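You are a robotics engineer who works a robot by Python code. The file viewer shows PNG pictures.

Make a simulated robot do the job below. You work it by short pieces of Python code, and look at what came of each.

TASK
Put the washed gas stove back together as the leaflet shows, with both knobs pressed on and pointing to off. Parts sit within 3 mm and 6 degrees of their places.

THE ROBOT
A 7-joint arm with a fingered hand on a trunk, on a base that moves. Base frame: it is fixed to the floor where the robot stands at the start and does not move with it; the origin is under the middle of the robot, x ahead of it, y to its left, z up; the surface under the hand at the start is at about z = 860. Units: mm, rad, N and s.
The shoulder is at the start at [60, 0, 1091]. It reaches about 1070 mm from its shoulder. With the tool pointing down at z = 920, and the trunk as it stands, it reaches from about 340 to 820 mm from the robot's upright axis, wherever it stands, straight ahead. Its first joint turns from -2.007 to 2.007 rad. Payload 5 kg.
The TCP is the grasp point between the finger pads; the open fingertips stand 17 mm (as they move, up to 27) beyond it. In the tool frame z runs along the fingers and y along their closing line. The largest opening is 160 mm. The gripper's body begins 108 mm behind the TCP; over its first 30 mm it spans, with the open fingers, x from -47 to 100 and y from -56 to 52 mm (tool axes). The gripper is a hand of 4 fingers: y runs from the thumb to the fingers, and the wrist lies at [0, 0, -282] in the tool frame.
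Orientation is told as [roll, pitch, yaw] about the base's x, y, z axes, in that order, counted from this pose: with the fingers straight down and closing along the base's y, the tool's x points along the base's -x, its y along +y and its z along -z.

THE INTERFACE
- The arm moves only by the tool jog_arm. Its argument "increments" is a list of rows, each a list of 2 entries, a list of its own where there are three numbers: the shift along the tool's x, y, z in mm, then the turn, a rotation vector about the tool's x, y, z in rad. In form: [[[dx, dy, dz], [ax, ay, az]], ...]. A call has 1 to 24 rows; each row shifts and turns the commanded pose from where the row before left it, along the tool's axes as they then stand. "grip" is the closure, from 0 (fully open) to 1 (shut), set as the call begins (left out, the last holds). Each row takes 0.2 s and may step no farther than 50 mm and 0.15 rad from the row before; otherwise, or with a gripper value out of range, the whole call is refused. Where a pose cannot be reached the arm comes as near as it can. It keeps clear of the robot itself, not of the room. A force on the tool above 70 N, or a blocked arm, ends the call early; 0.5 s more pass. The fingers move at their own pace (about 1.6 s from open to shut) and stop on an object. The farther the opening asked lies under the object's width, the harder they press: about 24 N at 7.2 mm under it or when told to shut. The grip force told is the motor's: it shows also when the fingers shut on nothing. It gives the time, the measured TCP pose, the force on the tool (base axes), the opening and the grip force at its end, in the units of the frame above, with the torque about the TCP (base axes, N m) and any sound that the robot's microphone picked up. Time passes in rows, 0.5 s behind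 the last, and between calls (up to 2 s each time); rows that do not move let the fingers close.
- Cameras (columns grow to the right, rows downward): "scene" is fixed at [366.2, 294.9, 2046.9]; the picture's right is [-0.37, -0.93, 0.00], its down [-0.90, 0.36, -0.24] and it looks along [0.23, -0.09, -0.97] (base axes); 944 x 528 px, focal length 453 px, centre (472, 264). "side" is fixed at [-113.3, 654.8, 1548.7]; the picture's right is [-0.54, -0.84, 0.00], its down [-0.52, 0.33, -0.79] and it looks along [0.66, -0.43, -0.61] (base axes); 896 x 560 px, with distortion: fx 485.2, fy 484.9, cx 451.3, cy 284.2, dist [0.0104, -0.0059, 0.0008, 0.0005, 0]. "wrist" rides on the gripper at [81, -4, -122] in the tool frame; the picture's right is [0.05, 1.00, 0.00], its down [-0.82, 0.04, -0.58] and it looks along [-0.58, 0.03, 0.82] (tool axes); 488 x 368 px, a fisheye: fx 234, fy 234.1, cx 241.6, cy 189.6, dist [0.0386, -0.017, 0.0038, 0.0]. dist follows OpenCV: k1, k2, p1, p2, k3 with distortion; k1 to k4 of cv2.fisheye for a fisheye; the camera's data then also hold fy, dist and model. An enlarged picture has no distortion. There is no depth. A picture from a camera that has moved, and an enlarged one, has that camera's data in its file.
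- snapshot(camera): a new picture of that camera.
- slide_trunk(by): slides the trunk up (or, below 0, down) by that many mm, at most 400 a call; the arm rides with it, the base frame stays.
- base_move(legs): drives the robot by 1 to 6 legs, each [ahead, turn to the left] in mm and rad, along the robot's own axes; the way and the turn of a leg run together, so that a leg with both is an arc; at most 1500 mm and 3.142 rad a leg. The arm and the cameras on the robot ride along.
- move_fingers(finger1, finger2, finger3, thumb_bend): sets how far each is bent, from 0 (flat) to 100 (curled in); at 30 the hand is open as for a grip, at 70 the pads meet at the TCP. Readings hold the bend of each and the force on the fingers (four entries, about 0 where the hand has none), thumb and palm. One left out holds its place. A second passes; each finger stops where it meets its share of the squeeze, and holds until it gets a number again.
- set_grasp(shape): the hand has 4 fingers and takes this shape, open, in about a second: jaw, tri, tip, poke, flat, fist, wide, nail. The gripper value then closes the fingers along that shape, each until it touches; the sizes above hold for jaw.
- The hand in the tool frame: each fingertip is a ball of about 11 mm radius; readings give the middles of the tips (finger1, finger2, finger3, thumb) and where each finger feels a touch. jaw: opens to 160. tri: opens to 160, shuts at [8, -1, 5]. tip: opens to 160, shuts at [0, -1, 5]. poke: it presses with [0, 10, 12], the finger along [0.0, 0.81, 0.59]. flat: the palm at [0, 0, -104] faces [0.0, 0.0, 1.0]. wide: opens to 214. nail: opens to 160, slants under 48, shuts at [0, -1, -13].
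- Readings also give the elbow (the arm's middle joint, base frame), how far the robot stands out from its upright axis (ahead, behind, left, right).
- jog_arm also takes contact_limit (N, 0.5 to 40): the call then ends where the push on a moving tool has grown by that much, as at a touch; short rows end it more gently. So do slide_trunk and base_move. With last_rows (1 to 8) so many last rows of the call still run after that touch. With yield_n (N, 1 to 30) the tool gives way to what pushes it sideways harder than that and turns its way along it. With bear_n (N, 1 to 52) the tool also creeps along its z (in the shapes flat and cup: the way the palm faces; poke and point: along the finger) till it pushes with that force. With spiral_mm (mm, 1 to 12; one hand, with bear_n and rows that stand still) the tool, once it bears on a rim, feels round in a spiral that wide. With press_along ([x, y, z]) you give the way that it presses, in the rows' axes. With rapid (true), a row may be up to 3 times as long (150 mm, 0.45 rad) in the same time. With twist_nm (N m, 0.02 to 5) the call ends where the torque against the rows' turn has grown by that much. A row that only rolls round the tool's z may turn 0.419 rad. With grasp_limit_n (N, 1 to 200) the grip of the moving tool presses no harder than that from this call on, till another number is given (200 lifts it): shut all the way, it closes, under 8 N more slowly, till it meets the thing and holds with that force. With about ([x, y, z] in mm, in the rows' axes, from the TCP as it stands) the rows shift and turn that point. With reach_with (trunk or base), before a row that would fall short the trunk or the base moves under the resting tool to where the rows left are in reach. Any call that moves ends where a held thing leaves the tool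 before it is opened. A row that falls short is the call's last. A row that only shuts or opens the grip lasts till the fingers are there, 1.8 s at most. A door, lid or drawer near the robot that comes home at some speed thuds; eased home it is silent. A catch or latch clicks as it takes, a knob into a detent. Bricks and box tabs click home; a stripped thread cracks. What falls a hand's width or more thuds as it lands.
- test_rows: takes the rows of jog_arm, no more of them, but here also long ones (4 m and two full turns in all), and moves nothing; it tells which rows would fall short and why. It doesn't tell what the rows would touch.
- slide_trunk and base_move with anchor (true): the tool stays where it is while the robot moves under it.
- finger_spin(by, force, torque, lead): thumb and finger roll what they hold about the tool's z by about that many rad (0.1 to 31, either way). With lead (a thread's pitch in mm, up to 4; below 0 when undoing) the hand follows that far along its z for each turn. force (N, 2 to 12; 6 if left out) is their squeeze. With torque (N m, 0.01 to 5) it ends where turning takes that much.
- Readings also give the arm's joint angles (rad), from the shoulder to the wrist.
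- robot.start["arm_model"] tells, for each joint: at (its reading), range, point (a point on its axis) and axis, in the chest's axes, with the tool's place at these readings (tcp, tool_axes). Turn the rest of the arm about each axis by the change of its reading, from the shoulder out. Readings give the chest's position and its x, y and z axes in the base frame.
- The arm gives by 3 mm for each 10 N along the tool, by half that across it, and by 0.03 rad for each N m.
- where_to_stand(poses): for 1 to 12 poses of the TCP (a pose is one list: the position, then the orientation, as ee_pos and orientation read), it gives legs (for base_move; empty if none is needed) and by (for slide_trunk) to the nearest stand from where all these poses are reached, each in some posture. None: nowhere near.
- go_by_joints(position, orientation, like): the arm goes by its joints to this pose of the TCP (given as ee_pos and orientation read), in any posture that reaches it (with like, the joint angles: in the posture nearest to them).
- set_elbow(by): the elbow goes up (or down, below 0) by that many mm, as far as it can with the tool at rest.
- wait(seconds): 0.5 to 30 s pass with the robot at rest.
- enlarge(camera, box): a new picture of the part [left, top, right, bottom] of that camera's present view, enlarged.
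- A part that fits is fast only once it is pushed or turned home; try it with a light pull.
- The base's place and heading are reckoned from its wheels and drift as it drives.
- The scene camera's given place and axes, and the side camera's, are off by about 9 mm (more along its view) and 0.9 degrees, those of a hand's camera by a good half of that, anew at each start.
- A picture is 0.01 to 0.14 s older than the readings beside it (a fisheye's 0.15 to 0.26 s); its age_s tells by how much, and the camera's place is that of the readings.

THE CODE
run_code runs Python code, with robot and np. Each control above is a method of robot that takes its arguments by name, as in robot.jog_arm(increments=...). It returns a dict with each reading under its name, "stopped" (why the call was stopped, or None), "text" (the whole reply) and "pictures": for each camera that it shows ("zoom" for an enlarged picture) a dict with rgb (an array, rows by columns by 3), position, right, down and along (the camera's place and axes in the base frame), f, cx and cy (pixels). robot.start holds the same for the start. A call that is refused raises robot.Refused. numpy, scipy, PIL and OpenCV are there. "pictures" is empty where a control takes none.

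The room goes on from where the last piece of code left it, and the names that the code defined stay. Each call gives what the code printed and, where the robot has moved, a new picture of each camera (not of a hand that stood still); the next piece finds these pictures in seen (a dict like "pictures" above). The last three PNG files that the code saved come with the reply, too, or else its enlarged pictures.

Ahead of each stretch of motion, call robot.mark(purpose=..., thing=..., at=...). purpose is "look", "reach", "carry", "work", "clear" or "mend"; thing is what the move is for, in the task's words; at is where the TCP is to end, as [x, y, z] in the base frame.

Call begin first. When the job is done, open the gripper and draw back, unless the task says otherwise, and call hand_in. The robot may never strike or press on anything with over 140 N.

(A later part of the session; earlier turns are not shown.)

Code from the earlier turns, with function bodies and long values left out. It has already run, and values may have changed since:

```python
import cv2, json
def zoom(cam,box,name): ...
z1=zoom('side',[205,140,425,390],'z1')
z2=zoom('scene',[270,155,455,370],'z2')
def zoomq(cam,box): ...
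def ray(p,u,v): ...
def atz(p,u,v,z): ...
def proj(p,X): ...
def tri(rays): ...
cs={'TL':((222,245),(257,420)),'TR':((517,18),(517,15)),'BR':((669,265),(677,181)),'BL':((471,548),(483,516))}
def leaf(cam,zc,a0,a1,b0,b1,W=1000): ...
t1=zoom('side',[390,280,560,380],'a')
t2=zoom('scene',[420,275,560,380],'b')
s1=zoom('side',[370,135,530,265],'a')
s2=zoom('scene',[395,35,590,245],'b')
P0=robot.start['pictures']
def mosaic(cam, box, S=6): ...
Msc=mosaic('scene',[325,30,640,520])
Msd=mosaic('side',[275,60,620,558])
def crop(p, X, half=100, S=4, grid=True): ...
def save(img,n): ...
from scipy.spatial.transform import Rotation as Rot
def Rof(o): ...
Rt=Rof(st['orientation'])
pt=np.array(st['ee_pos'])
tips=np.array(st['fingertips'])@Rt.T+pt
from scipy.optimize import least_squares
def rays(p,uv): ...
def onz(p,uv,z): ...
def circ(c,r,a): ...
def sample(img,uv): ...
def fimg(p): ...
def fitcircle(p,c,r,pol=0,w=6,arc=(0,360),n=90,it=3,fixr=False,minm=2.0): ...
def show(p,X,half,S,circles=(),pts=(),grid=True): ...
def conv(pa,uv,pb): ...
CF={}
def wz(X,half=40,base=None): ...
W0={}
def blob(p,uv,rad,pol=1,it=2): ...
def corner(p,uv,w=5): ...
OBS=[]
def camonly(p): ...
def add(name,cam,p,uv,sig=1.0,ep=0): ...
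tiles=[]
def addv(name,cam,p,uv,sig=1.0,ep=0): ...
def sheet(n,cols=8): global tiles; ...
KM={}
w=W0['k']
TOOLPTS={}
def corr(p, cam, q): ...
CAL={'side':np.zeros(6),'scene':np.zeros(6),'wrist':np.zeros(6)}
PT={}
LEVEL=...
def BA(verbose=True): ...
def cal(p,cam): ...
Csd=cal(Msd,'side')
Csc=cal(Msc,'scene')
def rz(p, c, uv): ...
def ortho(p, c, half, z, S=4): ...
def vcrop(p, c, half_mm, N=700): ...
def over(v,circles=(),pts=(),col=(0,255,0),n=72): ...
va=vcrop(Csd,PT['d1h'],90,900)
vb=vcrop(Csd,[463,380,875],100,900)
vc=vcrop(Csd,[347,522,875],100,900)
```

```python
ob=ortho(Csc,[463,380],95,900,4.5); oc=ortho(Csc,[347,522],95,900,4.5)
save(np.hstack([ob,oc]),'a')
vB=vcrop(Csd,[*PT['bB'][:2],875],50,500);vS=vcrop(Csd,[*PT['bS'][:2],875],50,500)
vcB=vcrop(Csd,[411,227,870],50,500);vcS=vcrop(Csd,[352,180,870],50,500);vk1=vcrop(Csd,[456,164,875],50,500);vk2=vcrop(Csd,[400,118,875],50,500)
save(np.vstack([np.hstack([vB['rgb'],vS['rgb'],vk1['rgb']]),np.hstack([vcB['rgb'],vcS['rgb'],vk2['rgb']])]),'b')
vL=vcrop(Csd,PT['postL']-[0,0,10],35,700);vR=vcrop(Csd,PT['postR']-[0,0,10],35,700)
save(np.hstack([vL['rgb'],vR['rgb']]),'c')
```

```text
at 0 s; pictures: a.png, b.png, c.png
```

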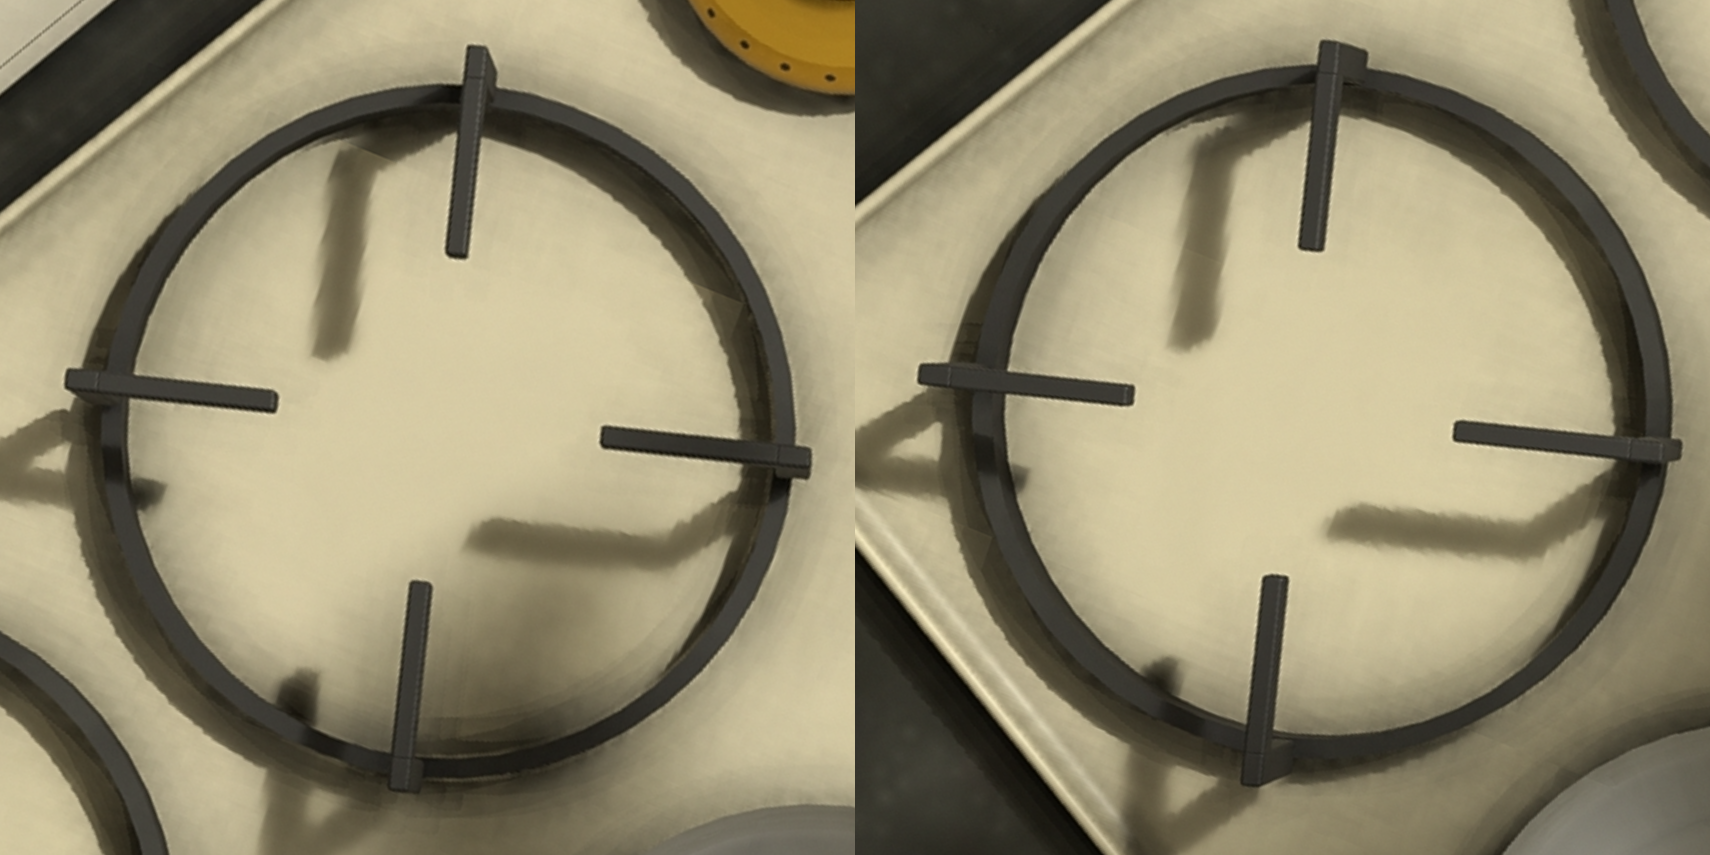

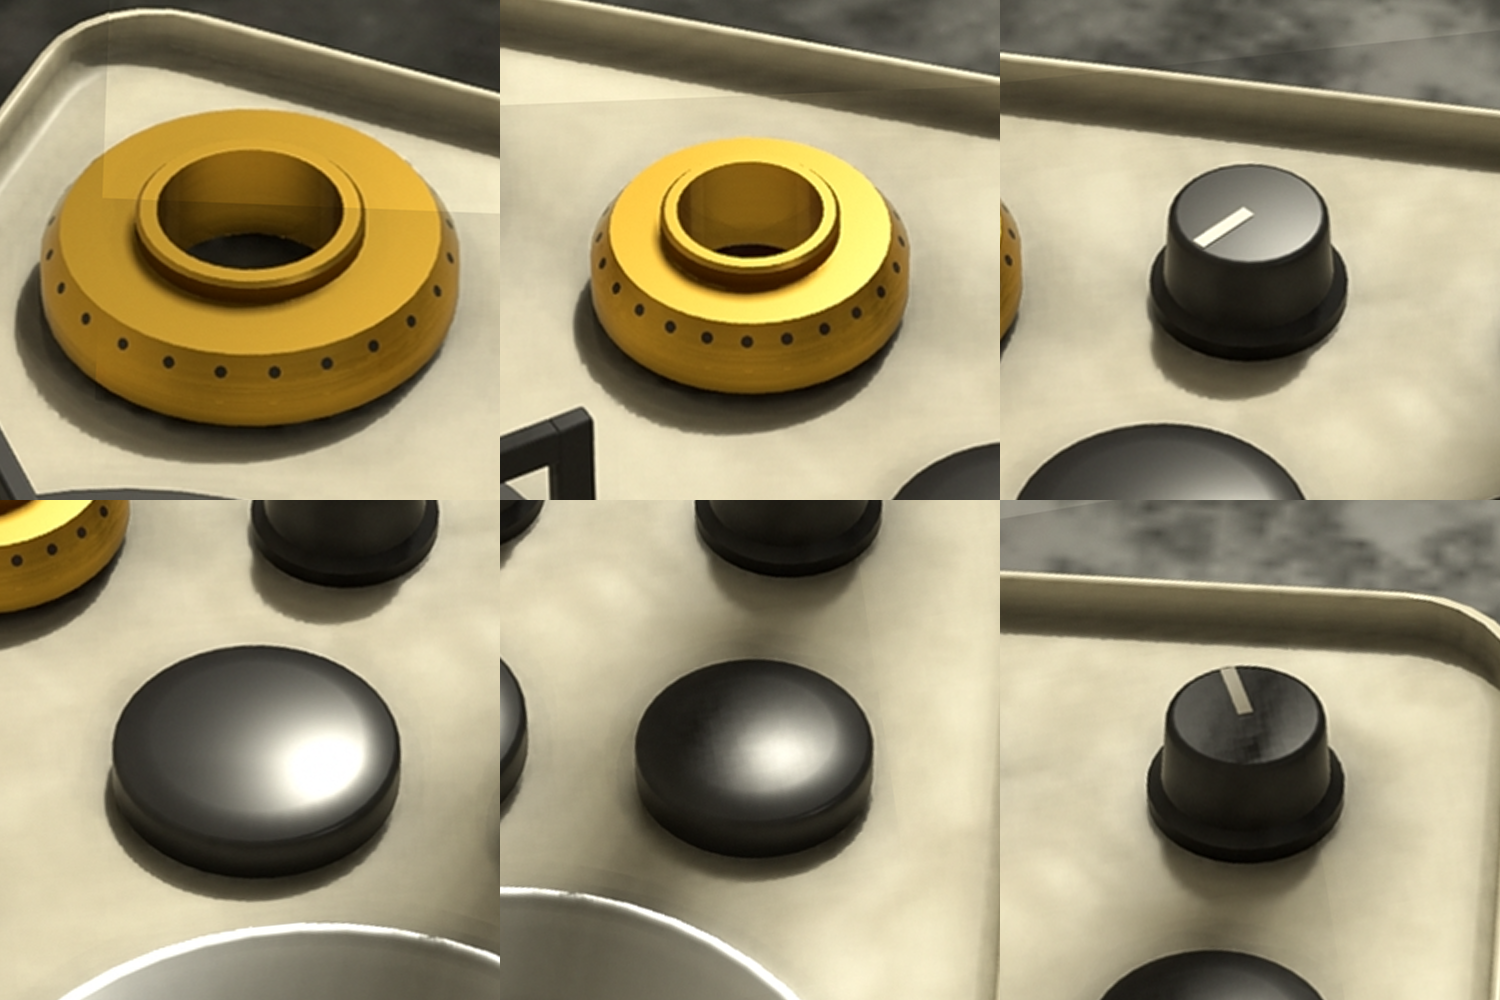

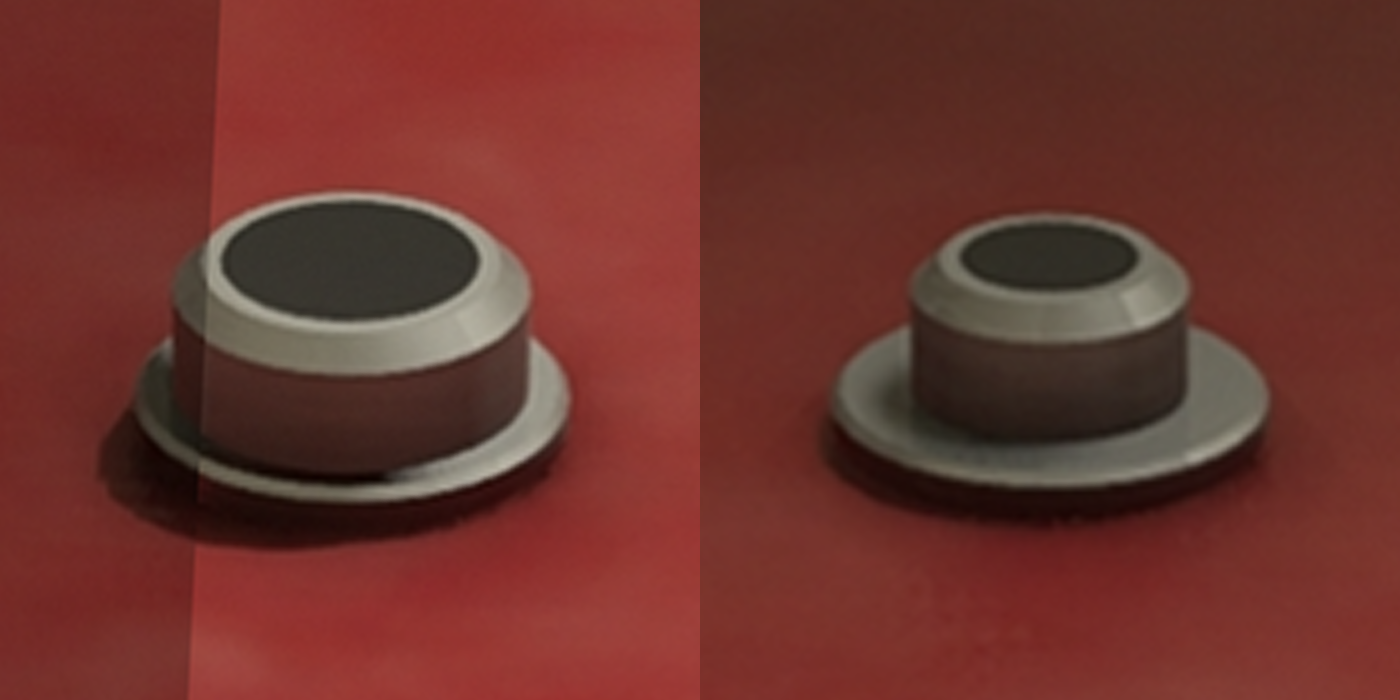

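```python
ea=(PT['postR']-PT['postL']);ea[2]=0;ea/=np.linalg.norm(ea);en=np.array([-ea[1],ea[0],0]);print(ea,en,np.degrees(np.arctan2(en[1],en[0])))
def AN(X): return np.array([np.dot(X[:2],ea[:2]),np.dot(X[:2],en[:2])])
def XY(a,n,z): return ea*a+en*n+np.array([0,0,z])
def omap(p,a0,a1,n0,n1,z,S):
    A,N=np.meshgrid(a0+(np.arange(int((a1-a0)*S))+.5)/S,n1-(np.arange(int((n1-n0)*S))+.5)/S)
    X=A[...,None]*ea+N[...,None]*en+[0,0,z]
    uv=proj(p,X)
    img=cv2.remap(p['rgb'],(uv[...,0]-.5).astype(np.float32),(uv[...,1]-.5).astype(np.float32),cv2.INTER_CUBIC)
    st=50 if S>1 else 100
    for a in range(int(np.ceil(a0/st))*st,int(a1),st):
        x=int((a-a0)*S);cv2.line(img,(x,0),(x,8),(0,255,255),1);cv2.putText(img,str(a),(x-12,20),0,.4,(0,255,255),1)
    for n in range(int(np.ceil(n0/st))*st,int(n1),st):
        y=int((n1-n)*S);cv2.line(img,(0,y),(8,y),(0,255,255),1);cv2.putText(img,str(n),(10,y+4),0,.4,(0,255,255),1)
    return img
save(omap(Csc,-330,250,290,770,872,2),'a')
C0=cal(P0['scene'],'scene')
save(omap(C0,-600,1200,-450,1100,862,.6),'b')
z=zoomq('side',[520,290,896,560]);save(z['rgb'],'c')
zb=cal(z,'side')
for uv in [(505,450),(580,358),(525,385),(530,505),(630,375)]:
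    print(uv,[atz(C0,*uv,zz).round(0) for zz in (200,300)])
```

```text
[ 0.62790274 -0.77829182  0.        ] [0.77829182 0.62790274 0.        ] 38.89555942257459
(505, 450) [array([ 67., 286., 200.]), array([ 83., 286., 300.])]
(580, 358) [array([ 271., -128.,  200.]), array([ 276., -105.,  300.])]
(525, 385) [array([258., 118., 200.]), array([264., 128., 300.])]
(530, 505) [array([-145.,  274.,  200.]), array([-117.,  275.,  300.])]
(630, 375) [array([ 137., -284.,  200.]), array([ 149., -253.,  300.])]
at 0 s; pictures: a.png, b.png, c.png
```

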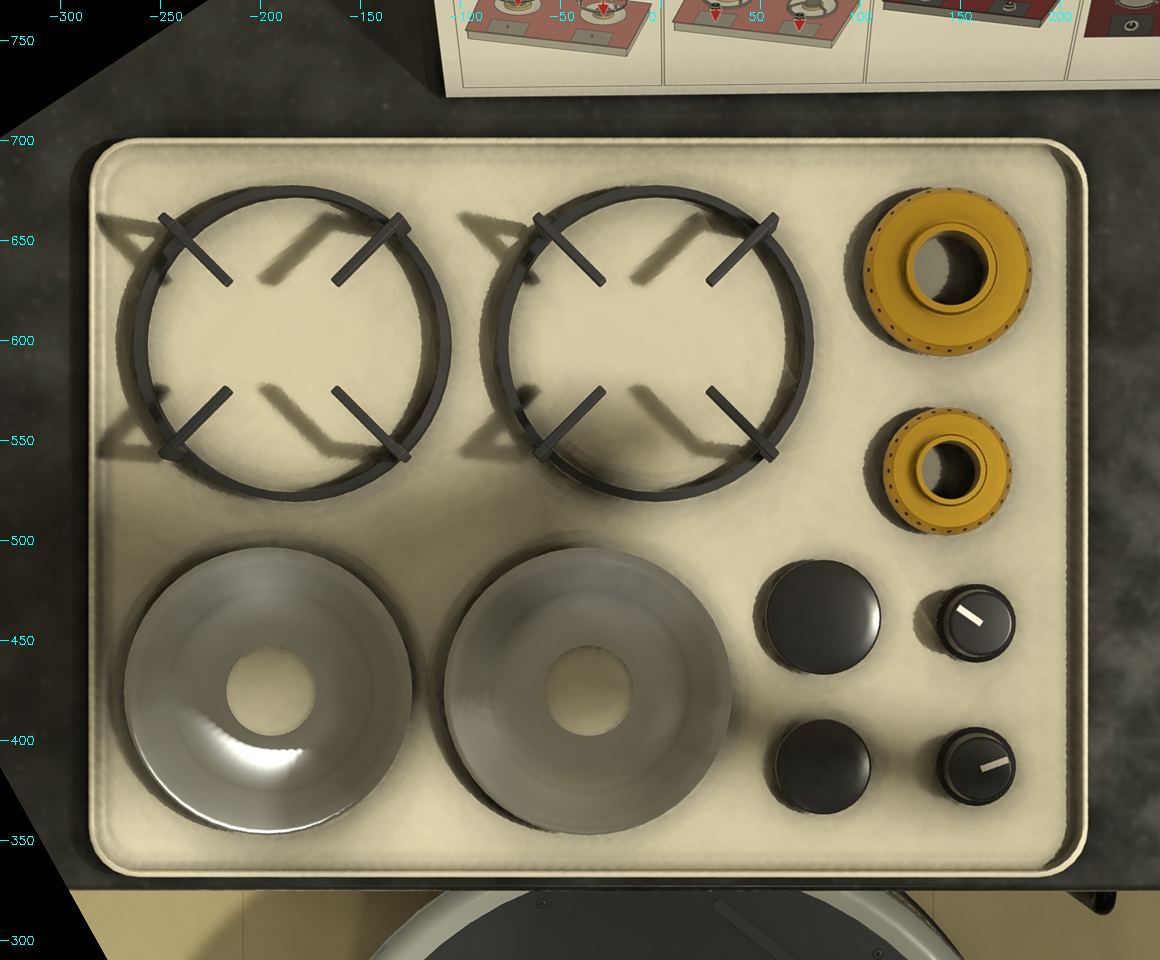

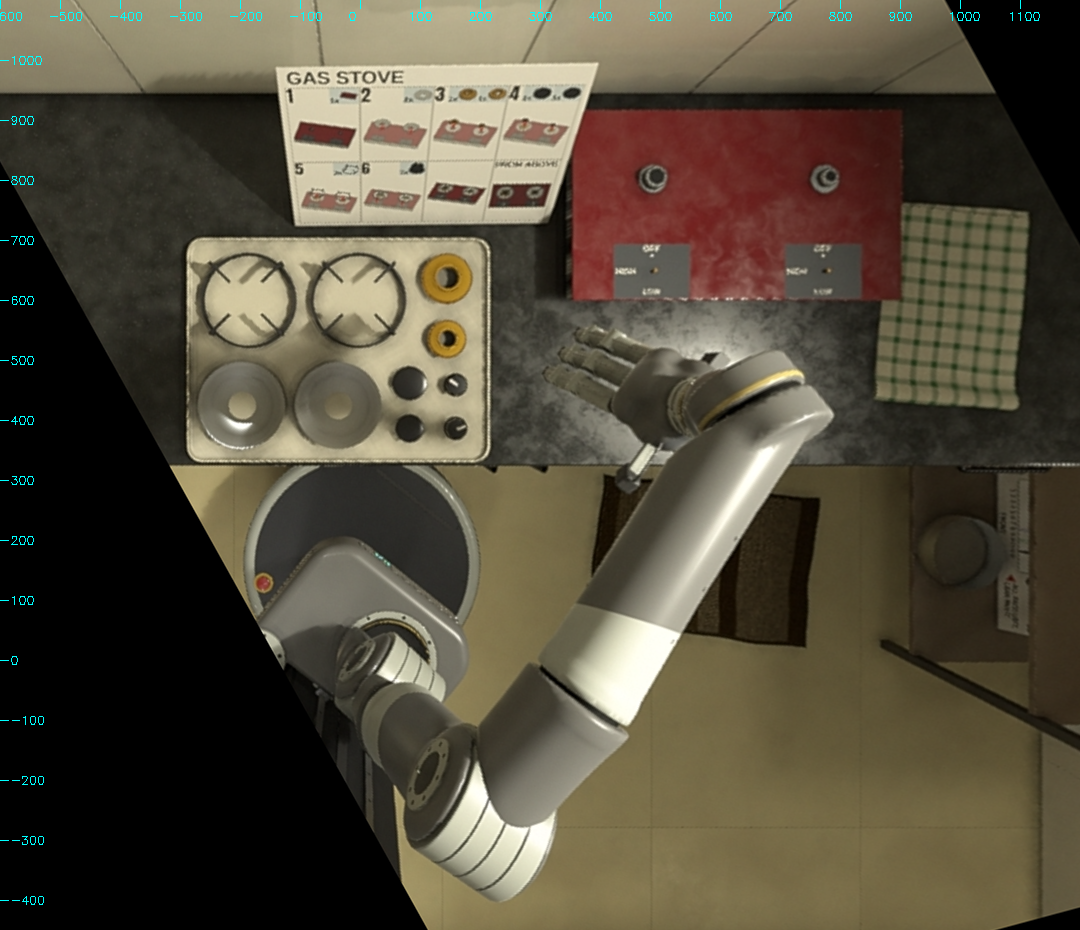

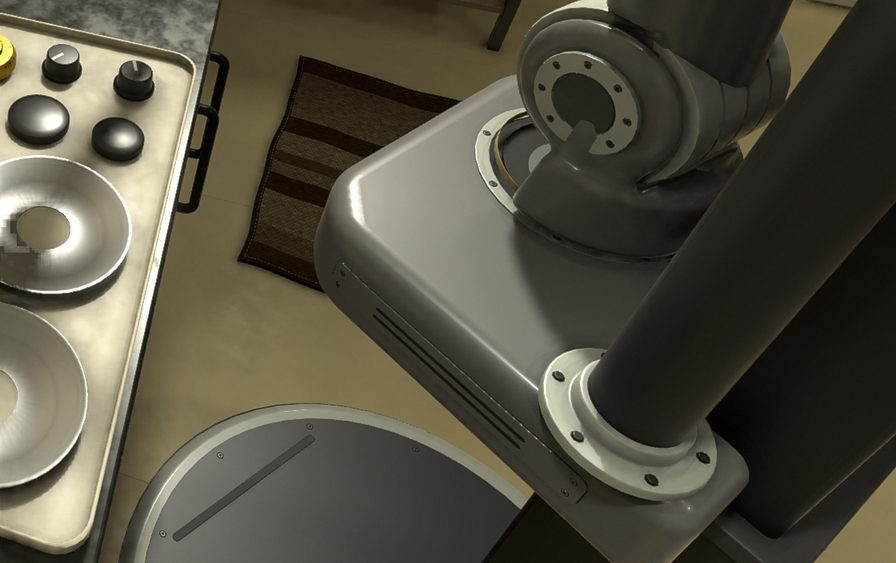

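```python
z=zoomq('scene',[480,330,830,528]);zc=cal(z,'scene')
save(over(zc,[((0,0,280),300),((0,0,0),345)],[(0,345,100),(0,345,280),(0,-345,100),(0,-345,280)],n=120),'a')
z=zoomq('side',[500,0,896,560]);save(z['rgb'],'b')
z=zoomq('side',[540,150,700,420]);save(z['rgb'],'c')
def pose(X,yaw): return [float(X[0]),float(X[1]),float(X[2]),0.,0.,float(yaw)]
ps={'d1':XY(-36,424,880),'d2':XY(-196,424,880),'s1':XY(-2,599,880),'s2':XY(-184,599,880),'pL':XY(460,783,945),'pR':XY(730,783,945),'pRu':XY(730,783,1020),'k2':XY(158,385,880)}
for keys in (['d1','d2','s1','s2','pL','pR','k2'],['d1','d2','s1','pL','pR','pRu','k2'],['d1','s1','pL','pR','pRu','k2'],['s2','pL','k2'],['pR']):
    try:
        r=robot.where_to_stand(poses=[pose(ps[k],0.68) for k in keys]); print(keys,r['text'])
    except Exception as e: print(keys,e)
```

```text
['d1', 'd2', 's1', 's2', 'pL', 'pR', 'k2'] legs: None
by: None
['d1', 'd2', 's1', 'pL', 'pR', 'pRu', 'k2'] legs: None
by: None
['d1', 's1', 'pL', 'pR', 'pRu', 'k2'] legs: None
by: None
['s2', 'pL', 'k2'] legs: None
by: None
['pR'] legs: [[0.0, -0.876], [585.8, 0.0], [0.0, 0.876]]
by: 100.0
at 0 s; pictures: scene, wrist, side, a.png, b.png, c.png
```

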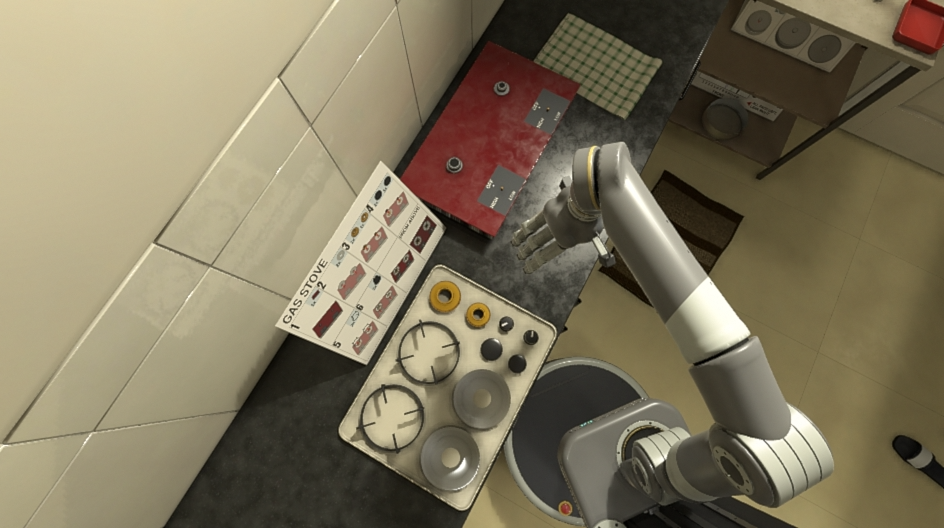

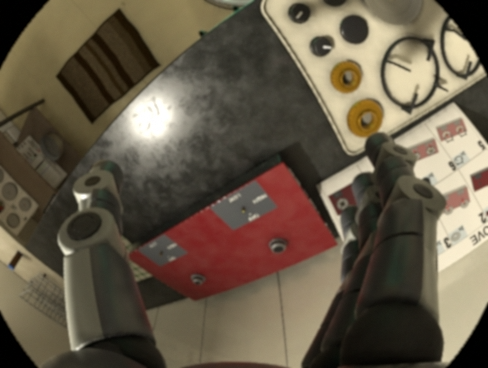

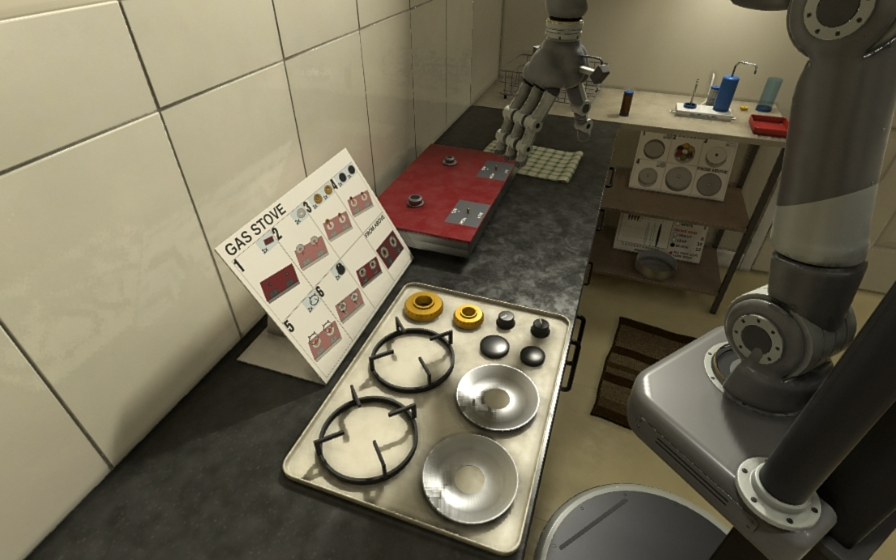

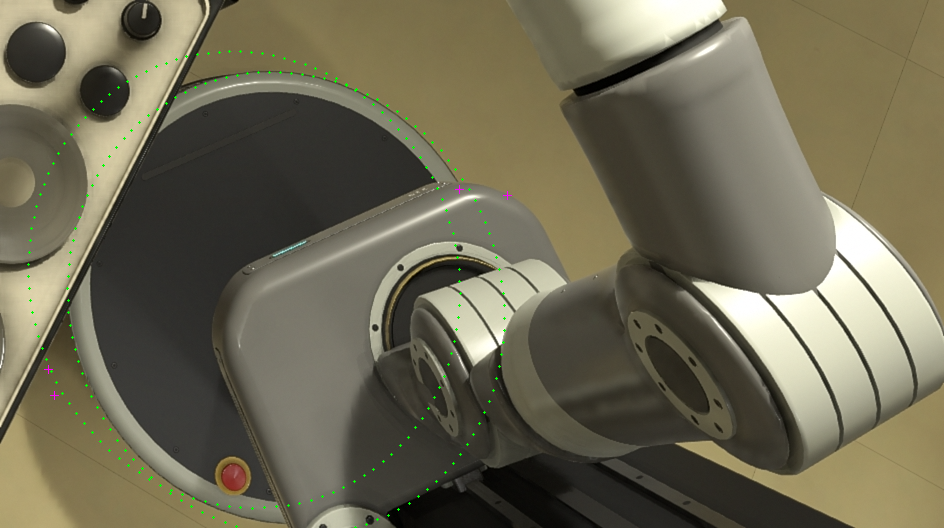

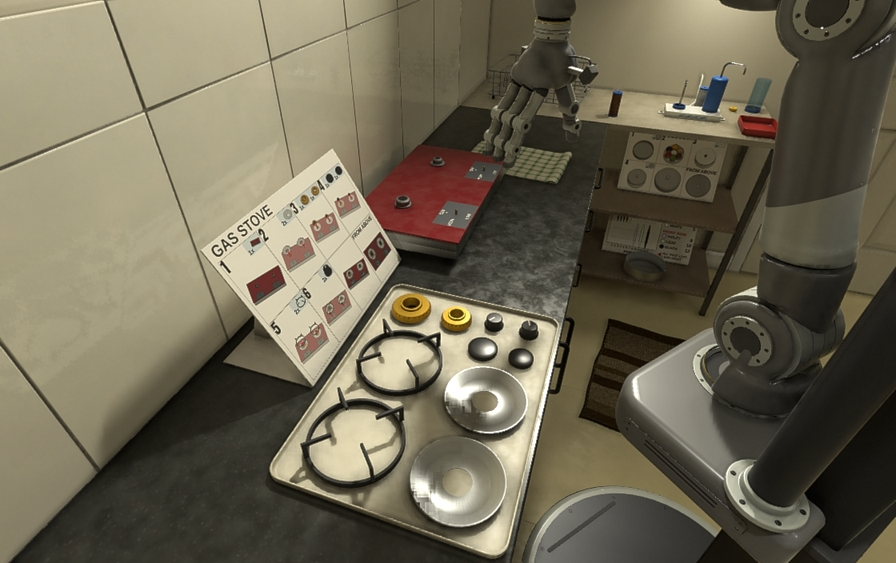

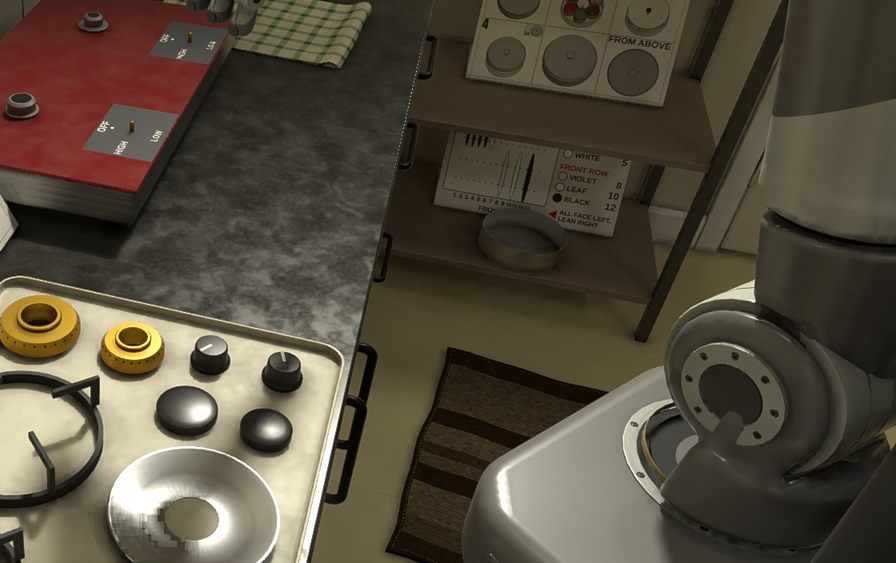

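```python
AM=robot.start['arm_model']
q0=np.array(AM['at']);Jp=np.array(AM['point']);Ja=np.array(AM['axis']);Ja/=np.linalg.norm(Ja,axis=1)[:,None];QR=np.array(AM['range'])
def fk(q,allp=False):
    R=np.eye(3);t=np.zeros(3);pts=[]
    for i in range(7):
        pts.append(R@Jp[i]+t)
        Ri=Rot.from_rotvec(Ja[i]*(q[i]-q0[i])).as_matrix()
        t=t+R@(Jp[i]-Ri@Jp[i]);R=R@Ri
    p=R@np.array(AM['tcp'])+t; Rr=R@np.array(AM['tool_axes']).T
    return (p,Rr,pts) if allp else (p,Rr)
def ik(p,R,qi,w=0.02):
    def f(q):
        a,b=fk(q); return np.r_[a-p,300*Rot.from_matrix(b@R.T).as_rotvec(),w*(q-qi)]
    s=least_squares(f,np.clip(qi,QR[:,0]+1e-3,QR[:,1]-1e-3),bounds=(QR[:,0],QR[:,1]),max_nfev=60)
    return s.x,np.linalg.norm(s.fun[:6])
for zc in (1091,1191):
  for r in (800,820,830,840,850):
    q,e=ik(np.array([r,0,940-zc]),Rof([0,0,0]),q0); print(zc,r,q.round(2),round(e,1))
def rows_between(pa,Ra,pb,Rb):
    return [[list(map(float,Ra.T@(np.array(pb)-pa))),list(map(float,Rot.from_matrix(Ra.T@Rb).as_rotvec()))]]
for r in (800,815,825,835):
    print(r,robot.test_rows(increments=rows_between(pt,Rt,[r,0,1000],Rof([0,0,0])))['text'])
for yaw in (-2.5,-2,-1.5,-1,-.5,.5,1,1.5,2,2.5):
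    print(yaw,robot.test_rows(increments=rows_between(pt,Rt,[650,0,1000],Rof([0,0,yaw])))['text'])
```

```text
1091 800 [ 0.05  1.01  0.12  0.78 -0.59  1.63 -2.02] 0.0
1091 820 [ 0.04  1.12  0.14  0.56 -0.67  1.76 -2.08] 0.0
1091 830 [ 0.02  1.21  0.08  0.38 -0.68  1.88 -2.16] 0.0
1091 840 [ 0.02  1.31  0.24  0.2  -0.9   1.99 -2.21] 5.0
1091 850 [ 0.03  1.31  0.25  0.2  -0.89  1.97 -2.19] 12.2
1191 800 [ 0.05  1.09  0.11  0.87 -0.5   1.4  -1.93] 0.0
1191 820 [ 0.04  1.18  0.13  0.69 -0.57  1.51 -1.97] 0.0
1191 830 [ 0.04  1.24  0.12  0.57 -0.59  1.58 -2.01] 0.0
1191 840 [ 0.02  1.34  0.11  0.39 -0.63  1.7  -2.07] 0.0
1191 850 [ 0.01  1.43  0.09  0.2  -0.66  1.81 -2.13] 4.8
800 every row is in reach
fingertips at the last pose, as now bent (base frame): [[769.0, 90.0, 993.0], [799.0, 90.0, 993.0], [829.0, 90.0, 993.0], [799.0, -92.0, 996.0]]
815 every row is in reach
fingertips at the last pose, as now bent (base frame): [[784.0, 90.0, 993.0], [814.0, 90.0, 993.0], [844.0, 90.0, 993.0], [814.0, -92.0, 996.0]]
825 would fall short: row 1 (row 1: the arm is stretched; short by 5.0 mm and 0.0 rad; the last pose is in reach with the trunk moved by 50.0 mm; with reach_with the robot looks for a place from which the rows are in reach)
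fingertips at the last pose, as now bent (base frame): [[794.0, 90.0, 993.0], [824.0, 90.0, 993.0], [854.0, 90.0, 993.0], [824.0, -92.0, 996.0]]
835 would fall short: row 1 (row 1: the arm is stretched; short by 19.0 mm and 0.0 rad; the last pose is in reach with the trunk moved by 100.0 mm; with reach_with the robot looks for a place from which the rows are in reach)
fingertips at the last pose, as now bent (base frame): [[804.0, 90.0, 993.0], [834.0, 90.0, 993.0], [864.0, 90.0, 993.0], [834.0, -92.0, 996.0]]
-2.5 every row is in reach
fingertips at the last pose, as now bent (base frame): [[727.0, -54.0, 993.0], [703.0, -72.0, 994.0], [679.0, -90.0, 994.0], [594.0, 73.0, 997.0]]
-2 every row is in reach
fingertips at the last pose, as now bent (base frame): [[744.0, -10.0, 993.0], [731.0, -38.0, 993.0], [719.0, -65.0, 993.0], [566.0, 38.0, 997.0]]
-1.5 every row is in reach
fingertips at the last pose, as now bent (base frame): [[737.0, 36.0, 993.0], [739.0, 6.0, 993.0], [741.0, -24.0, 993.0], [558.0, -7.0, 997.0]]
-1 every row is in reach
fingertips at the last pose, as now bent (base frame): [[709.0, 74.0, 994.0], [725.0, 48.0, 994.0], [741.0, 23.0, 993.0], [572.0, -50.0, 997.0]]
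-0.5 every row is in reach
fingertips at the last pose, as now bent (base frame): [[666.0, 93.0, 994.0], [693.0, 79.0, 994.0], [719.0, 64.0, 994.0], [605.0, -81.0, 997.0]]
0.5 every row is in reach
fingertips at the last pose, as now bent (base frame): [[580.0, 64.0, 994.0], [606.0, 79.0, 994.0], [633.0, 93.0, 994.0], [694.0, -81.0, 997.0]]
1 every row is in reach
fingertips at the last pose, as now bent (base frame): [[557.0, 23.0, 994.0], [574.0, 48.0, 994.0], [590.0, 74.0, 994.0], [727.0, -50.0, 996.0]]
1.5 every row is in reach
fingertips at the last pose, as now bent (base frame): [[558.0, -24.0, 994.0], [560.0, 6.0, 994.0], [562.0, 36.0, 994.0], [741.0, -7.0, 996.0]]
2 would fall short: row 1 (row 1: joint 7 at its end (1 is at the shoulder); short by 52.0 mm and 0.489 rad; another posture of the arm reaches the last pose; with reach_with the robot looks for a place from which the rows are in reach)
fingertips at the last pose, as now bent (base frame): [[580.0, -65.0, 994.0], [568.0, -38.0, 994.0], [555.0, -10.0, 994.0], [733.0, 38.0, 996.0]]
2.5 would fall short: row 1 (row 1: joint 7 at its end (1 is at the shoulder); short by 89.0 mm and 1.012 rad; another posture of the arm reaches the last pose; with reach_with the robot looks for a place from which the rows are in reach)
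fingertips at the last pose, as now bent (base frame): [[620.0, -90.0, 994.0], [596.0, -72.0, 994.0], [572.0, -54.0, 994.0], [704.0, 73.0, 997.0]]
at 0 s; pictures: scene, wrist, side
```

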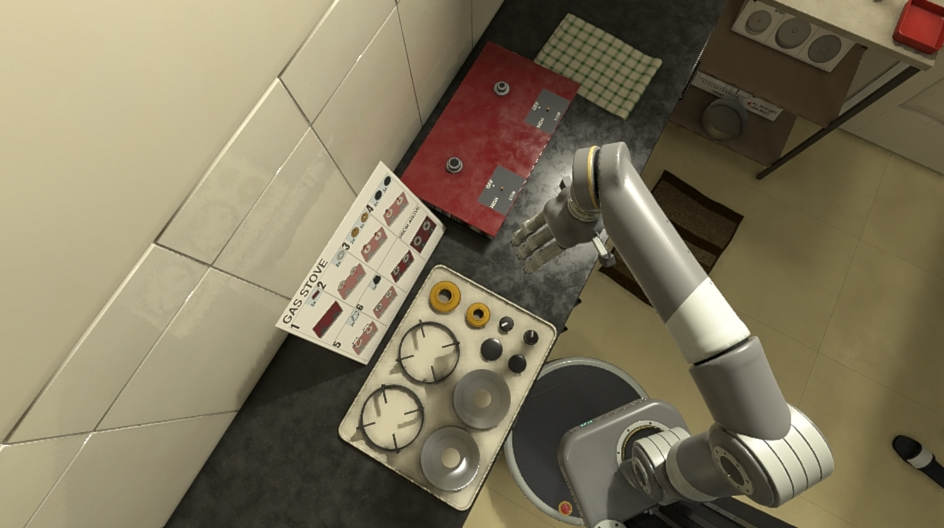

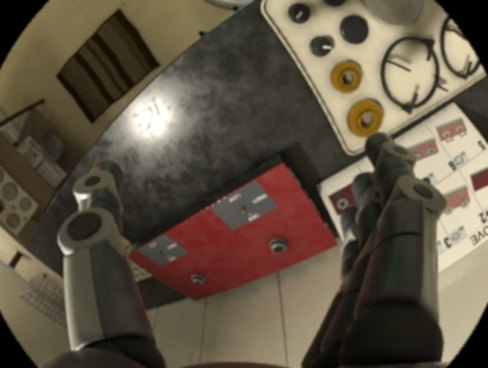

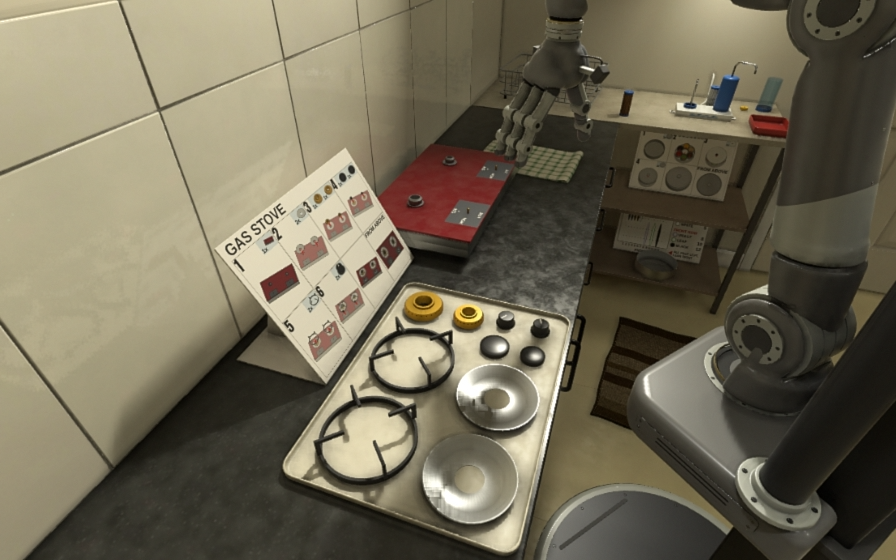

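```python
S={'r':robot.start}
def upd(r,pr=True):
    S['r']=r
    if pr:
        print('stopped:',r['stopped'],'| pos',r['ee_pos'],'ori',r['orientation'],'F',r['ft_force'],'T',r['wrist_torque'],'w',r['gripper_width'],'gf',r['grip_force'])
    return r
def cur(): r=S['r']; return np.array(r['ee_pos'],float),Rof(r['orientation'])
hd=np.arctan2(en[1],en[0])
tgt=XY(460,14,0); rx,ry,rh=robot.start['robot x, y, heading']
d=tgt[:2]-[rx,ry]; ang=np.arctan2(d[1],d[0])
legs=[[0,float(ang-rh)],[float(np.linalg.norm(d)),0],[0,float(hd-ang)]];print(legs)
e=tgt+Rot.from_euler('z',hd).apply(pt)
robot.mark(purpose='reach',thing='drip dish',at=[float(x) for x in e])
r=upd(robot.base_move(legs=legs)); print(r['text'])
if not r['stopped']:
    r=upd(robot.slide_trunk(by=140,anchor=True)); print(r['text'])
```

```text
[[0, -0.8639251973678587], [462.8161929893906, 0], [0, 1.5417807736968898]]
stopped: None | pos [715.2, 11.3, 1192.7] ori [-0.001, -0.001, 0.675] F [0.9, 0.4, 0.5] T [-0.02, 0.01, -0.03] w 160.2 gf 0.1
clock: 25.7
ee_pos: [715.2, 11.3, 1192.7]
orientation: [-0.001, -0.001, 0.675]
ft_force: [0.9, 0.4, 0.5]
wrist_torque: [-0.02, 0.01, -0.03]
gripper_width: 160.2
grip_force: 0.1
shape: jaw
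bend: [30.0, 30.0, 30.0, 30.0]
finger forces: [0.0, 0.0, 0.0, 0.0, 0.1, 0.1]
fingertips: [[30.4, 89.8, 5.8], [0.7, 90.2, 5.3], [-30.5, 90.0, 5.8], [0.4, -92.0, 4.1]]
joint angles: [0.091, 0.133, 0.161, 1.527, -0.579, 1.791, -2.058]
elbow: [426.1, -258.1, 1468.4]
trunk travel left (down, up): [-700.0, 290.0]
robot x, y, heading: [305.4, -349.3, 0.673]
stands out: [607.0, 302.0, 345.0, 345.0]
chest position: [308.0, -347.9, 1090.7]
chest axes: [[0.7801, 0.6256, -0.0001], [-0.6256, 0.7801, -0.0003], [-0.0001, 0.0003, 1.0]]
stopped: None | pos [716.9, 11.3, 1191.7] ori [-0.001, -0.001, 0.677] F [-0.5, -0.7, -0.6] T [-0.01, 0.02, 0.02] w 160.2 gf 0.0
clock: 28.4
ee_pos: [716.9, 11.3, 1191.7]
orientation: [-0.001, -0.001, 0.677]
ft_force: [-0.5, -0.7, -0.6]
wrist_torque: [-0.01, 0.02, 0.02]
gripper_width: 160.2
grip_force: 0.0
shape: jaw
bend: [30.0, 30.0, 30.0, 30.0]
finger forces: [0.1, 0.0, 0.1, 0.1, 0.0, 0.0]
fingertips: [[30.4, 89.8, 5.8], [0.7, 90.2, 5.3], [-30.5, 90.0, 5.8], [0.4, -92.0, 4.1]]
joint angles: [0.086, 0.192, 0.155, 1.817, -0.41, 1.34, -1.869]
elbow: [442.5, -246.6, 1603.8]
trunk travel left (down, up): [-840.0, 150.0]
robot x, y, heading: [305.4, -349.3, 0.673]
stands out: [601.0, 302.0, 345.0, 345.0]
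chest position: [308.3, -348.7, 1230.5]
chest axes: [[0.7801, 0.6257, -0.0001], [-0.6257, 0.7801, 0.0], [0.0, 0.0001, 1.0]]
at 28 s; pictures: scene, wrist, side
```

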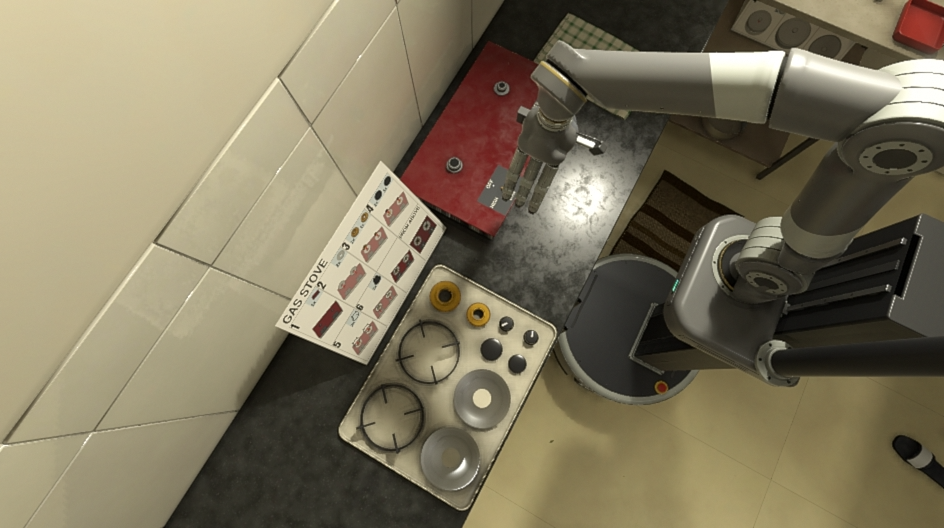

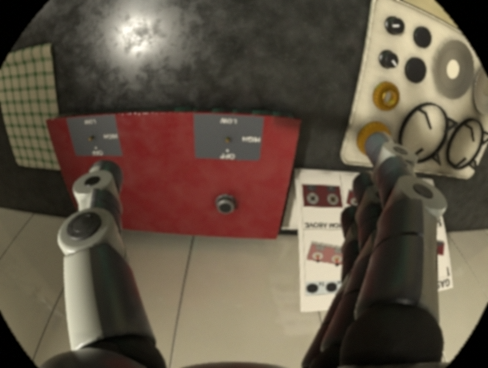

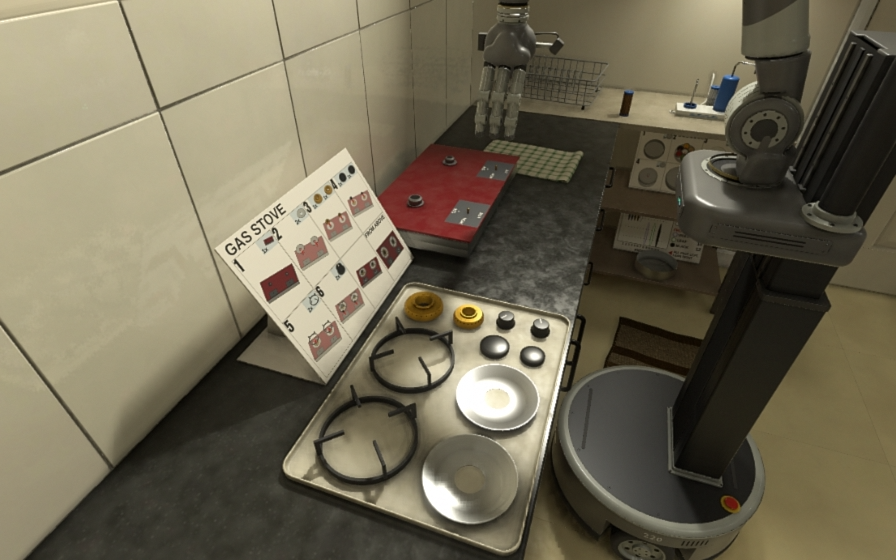

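```python
EP={0:np.zeros(3),1:np.zeros(3)}; EPC={0:np.zeros(3),1:np.array([308.,-348,0])}
S['ep']=1; S['view']=1
for o in OBS: o['view']=0
def epT(ep,e=None):
    e=EP[ep] if e is None else e
    R=Rot.from_euler('z',e[2]).as_matrix(); c=EPC[ep]
    return R,c-R@c+np.array([e[0],e[1],0])   # world = R@robot+t
def toW(X,ep=None): R,t=epT(S['ep'] if ep is None else ep); return np.asarray(X,float)@R.T+t
def toR(X,ep=None): R,t=epT(S['ep'] if ep is None else ep); return (np.asarray(X,float)-t)@R
def movecam(p,R,t):
    o=dict(p); o['position']=R@np.array(p['position'])+t
    for k in('right','down','along'): o[k]=R@np.array(p[k])
    return o
def calW(p,cam,ep=None):
    c=corr(p,cam,CAL[cam])
    return movecam(c,*epT(S['ep'] if ep is None else ep)) if cam=='wrist' else c
def add(name,cam,p,uv,sig=1.0,ep=None):
    OBS.append(dict(n=name,cam=cam,p=camonly(p),uv=np.array(uv,float),s=sig,ep=S['ep'],view=S['view']))
def addv(name,cam,p,uv,sig=1.0,ep=None):
    add(name,cam,p,uv,sig)
    im=show(p,uv,40,2,pts=[uv],grid=False); cv2.putText(im,name+' '+cam[:2],(2,12),0,.4,(0,255,255),1); tiles.append(im)
def look(cam,X,half=None):
    # zoom of world point X; returns raw picture
    base=P0[cam] if cam!='wrist' else robot.snapshot(camera='wrist')['pictures']['wrist']
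    u,v=proj(calW(base,cam),X); H,W=base['rgb'].shape[:2]
    if half is None: half=40
    box=[int(max(0,u-half)),int(max(0,v-half)),int(min(W,u+half)),int(min(H,v+half))]
    z=zoomq(cam,box); fimg(z); return z
w=look('wrist',[830,70,935],48);wa=w
w2=look('wrist',[975,-150,930],40)
w3=look('wrist',[470,200,880],50)
w4=look('wrist',PT['d1h'],40)
ims=[over(calW(x,'wrist'),pts=[PT[k] for k in PT if not k.startswith('leaf')]) for x in (w,w2,w3,w4)]
save(np.vstack([np.hstack(ims[:2]),np.hstack(ims[2:])]),'a')
```

```text
at 28 s; pictures: a.png
```

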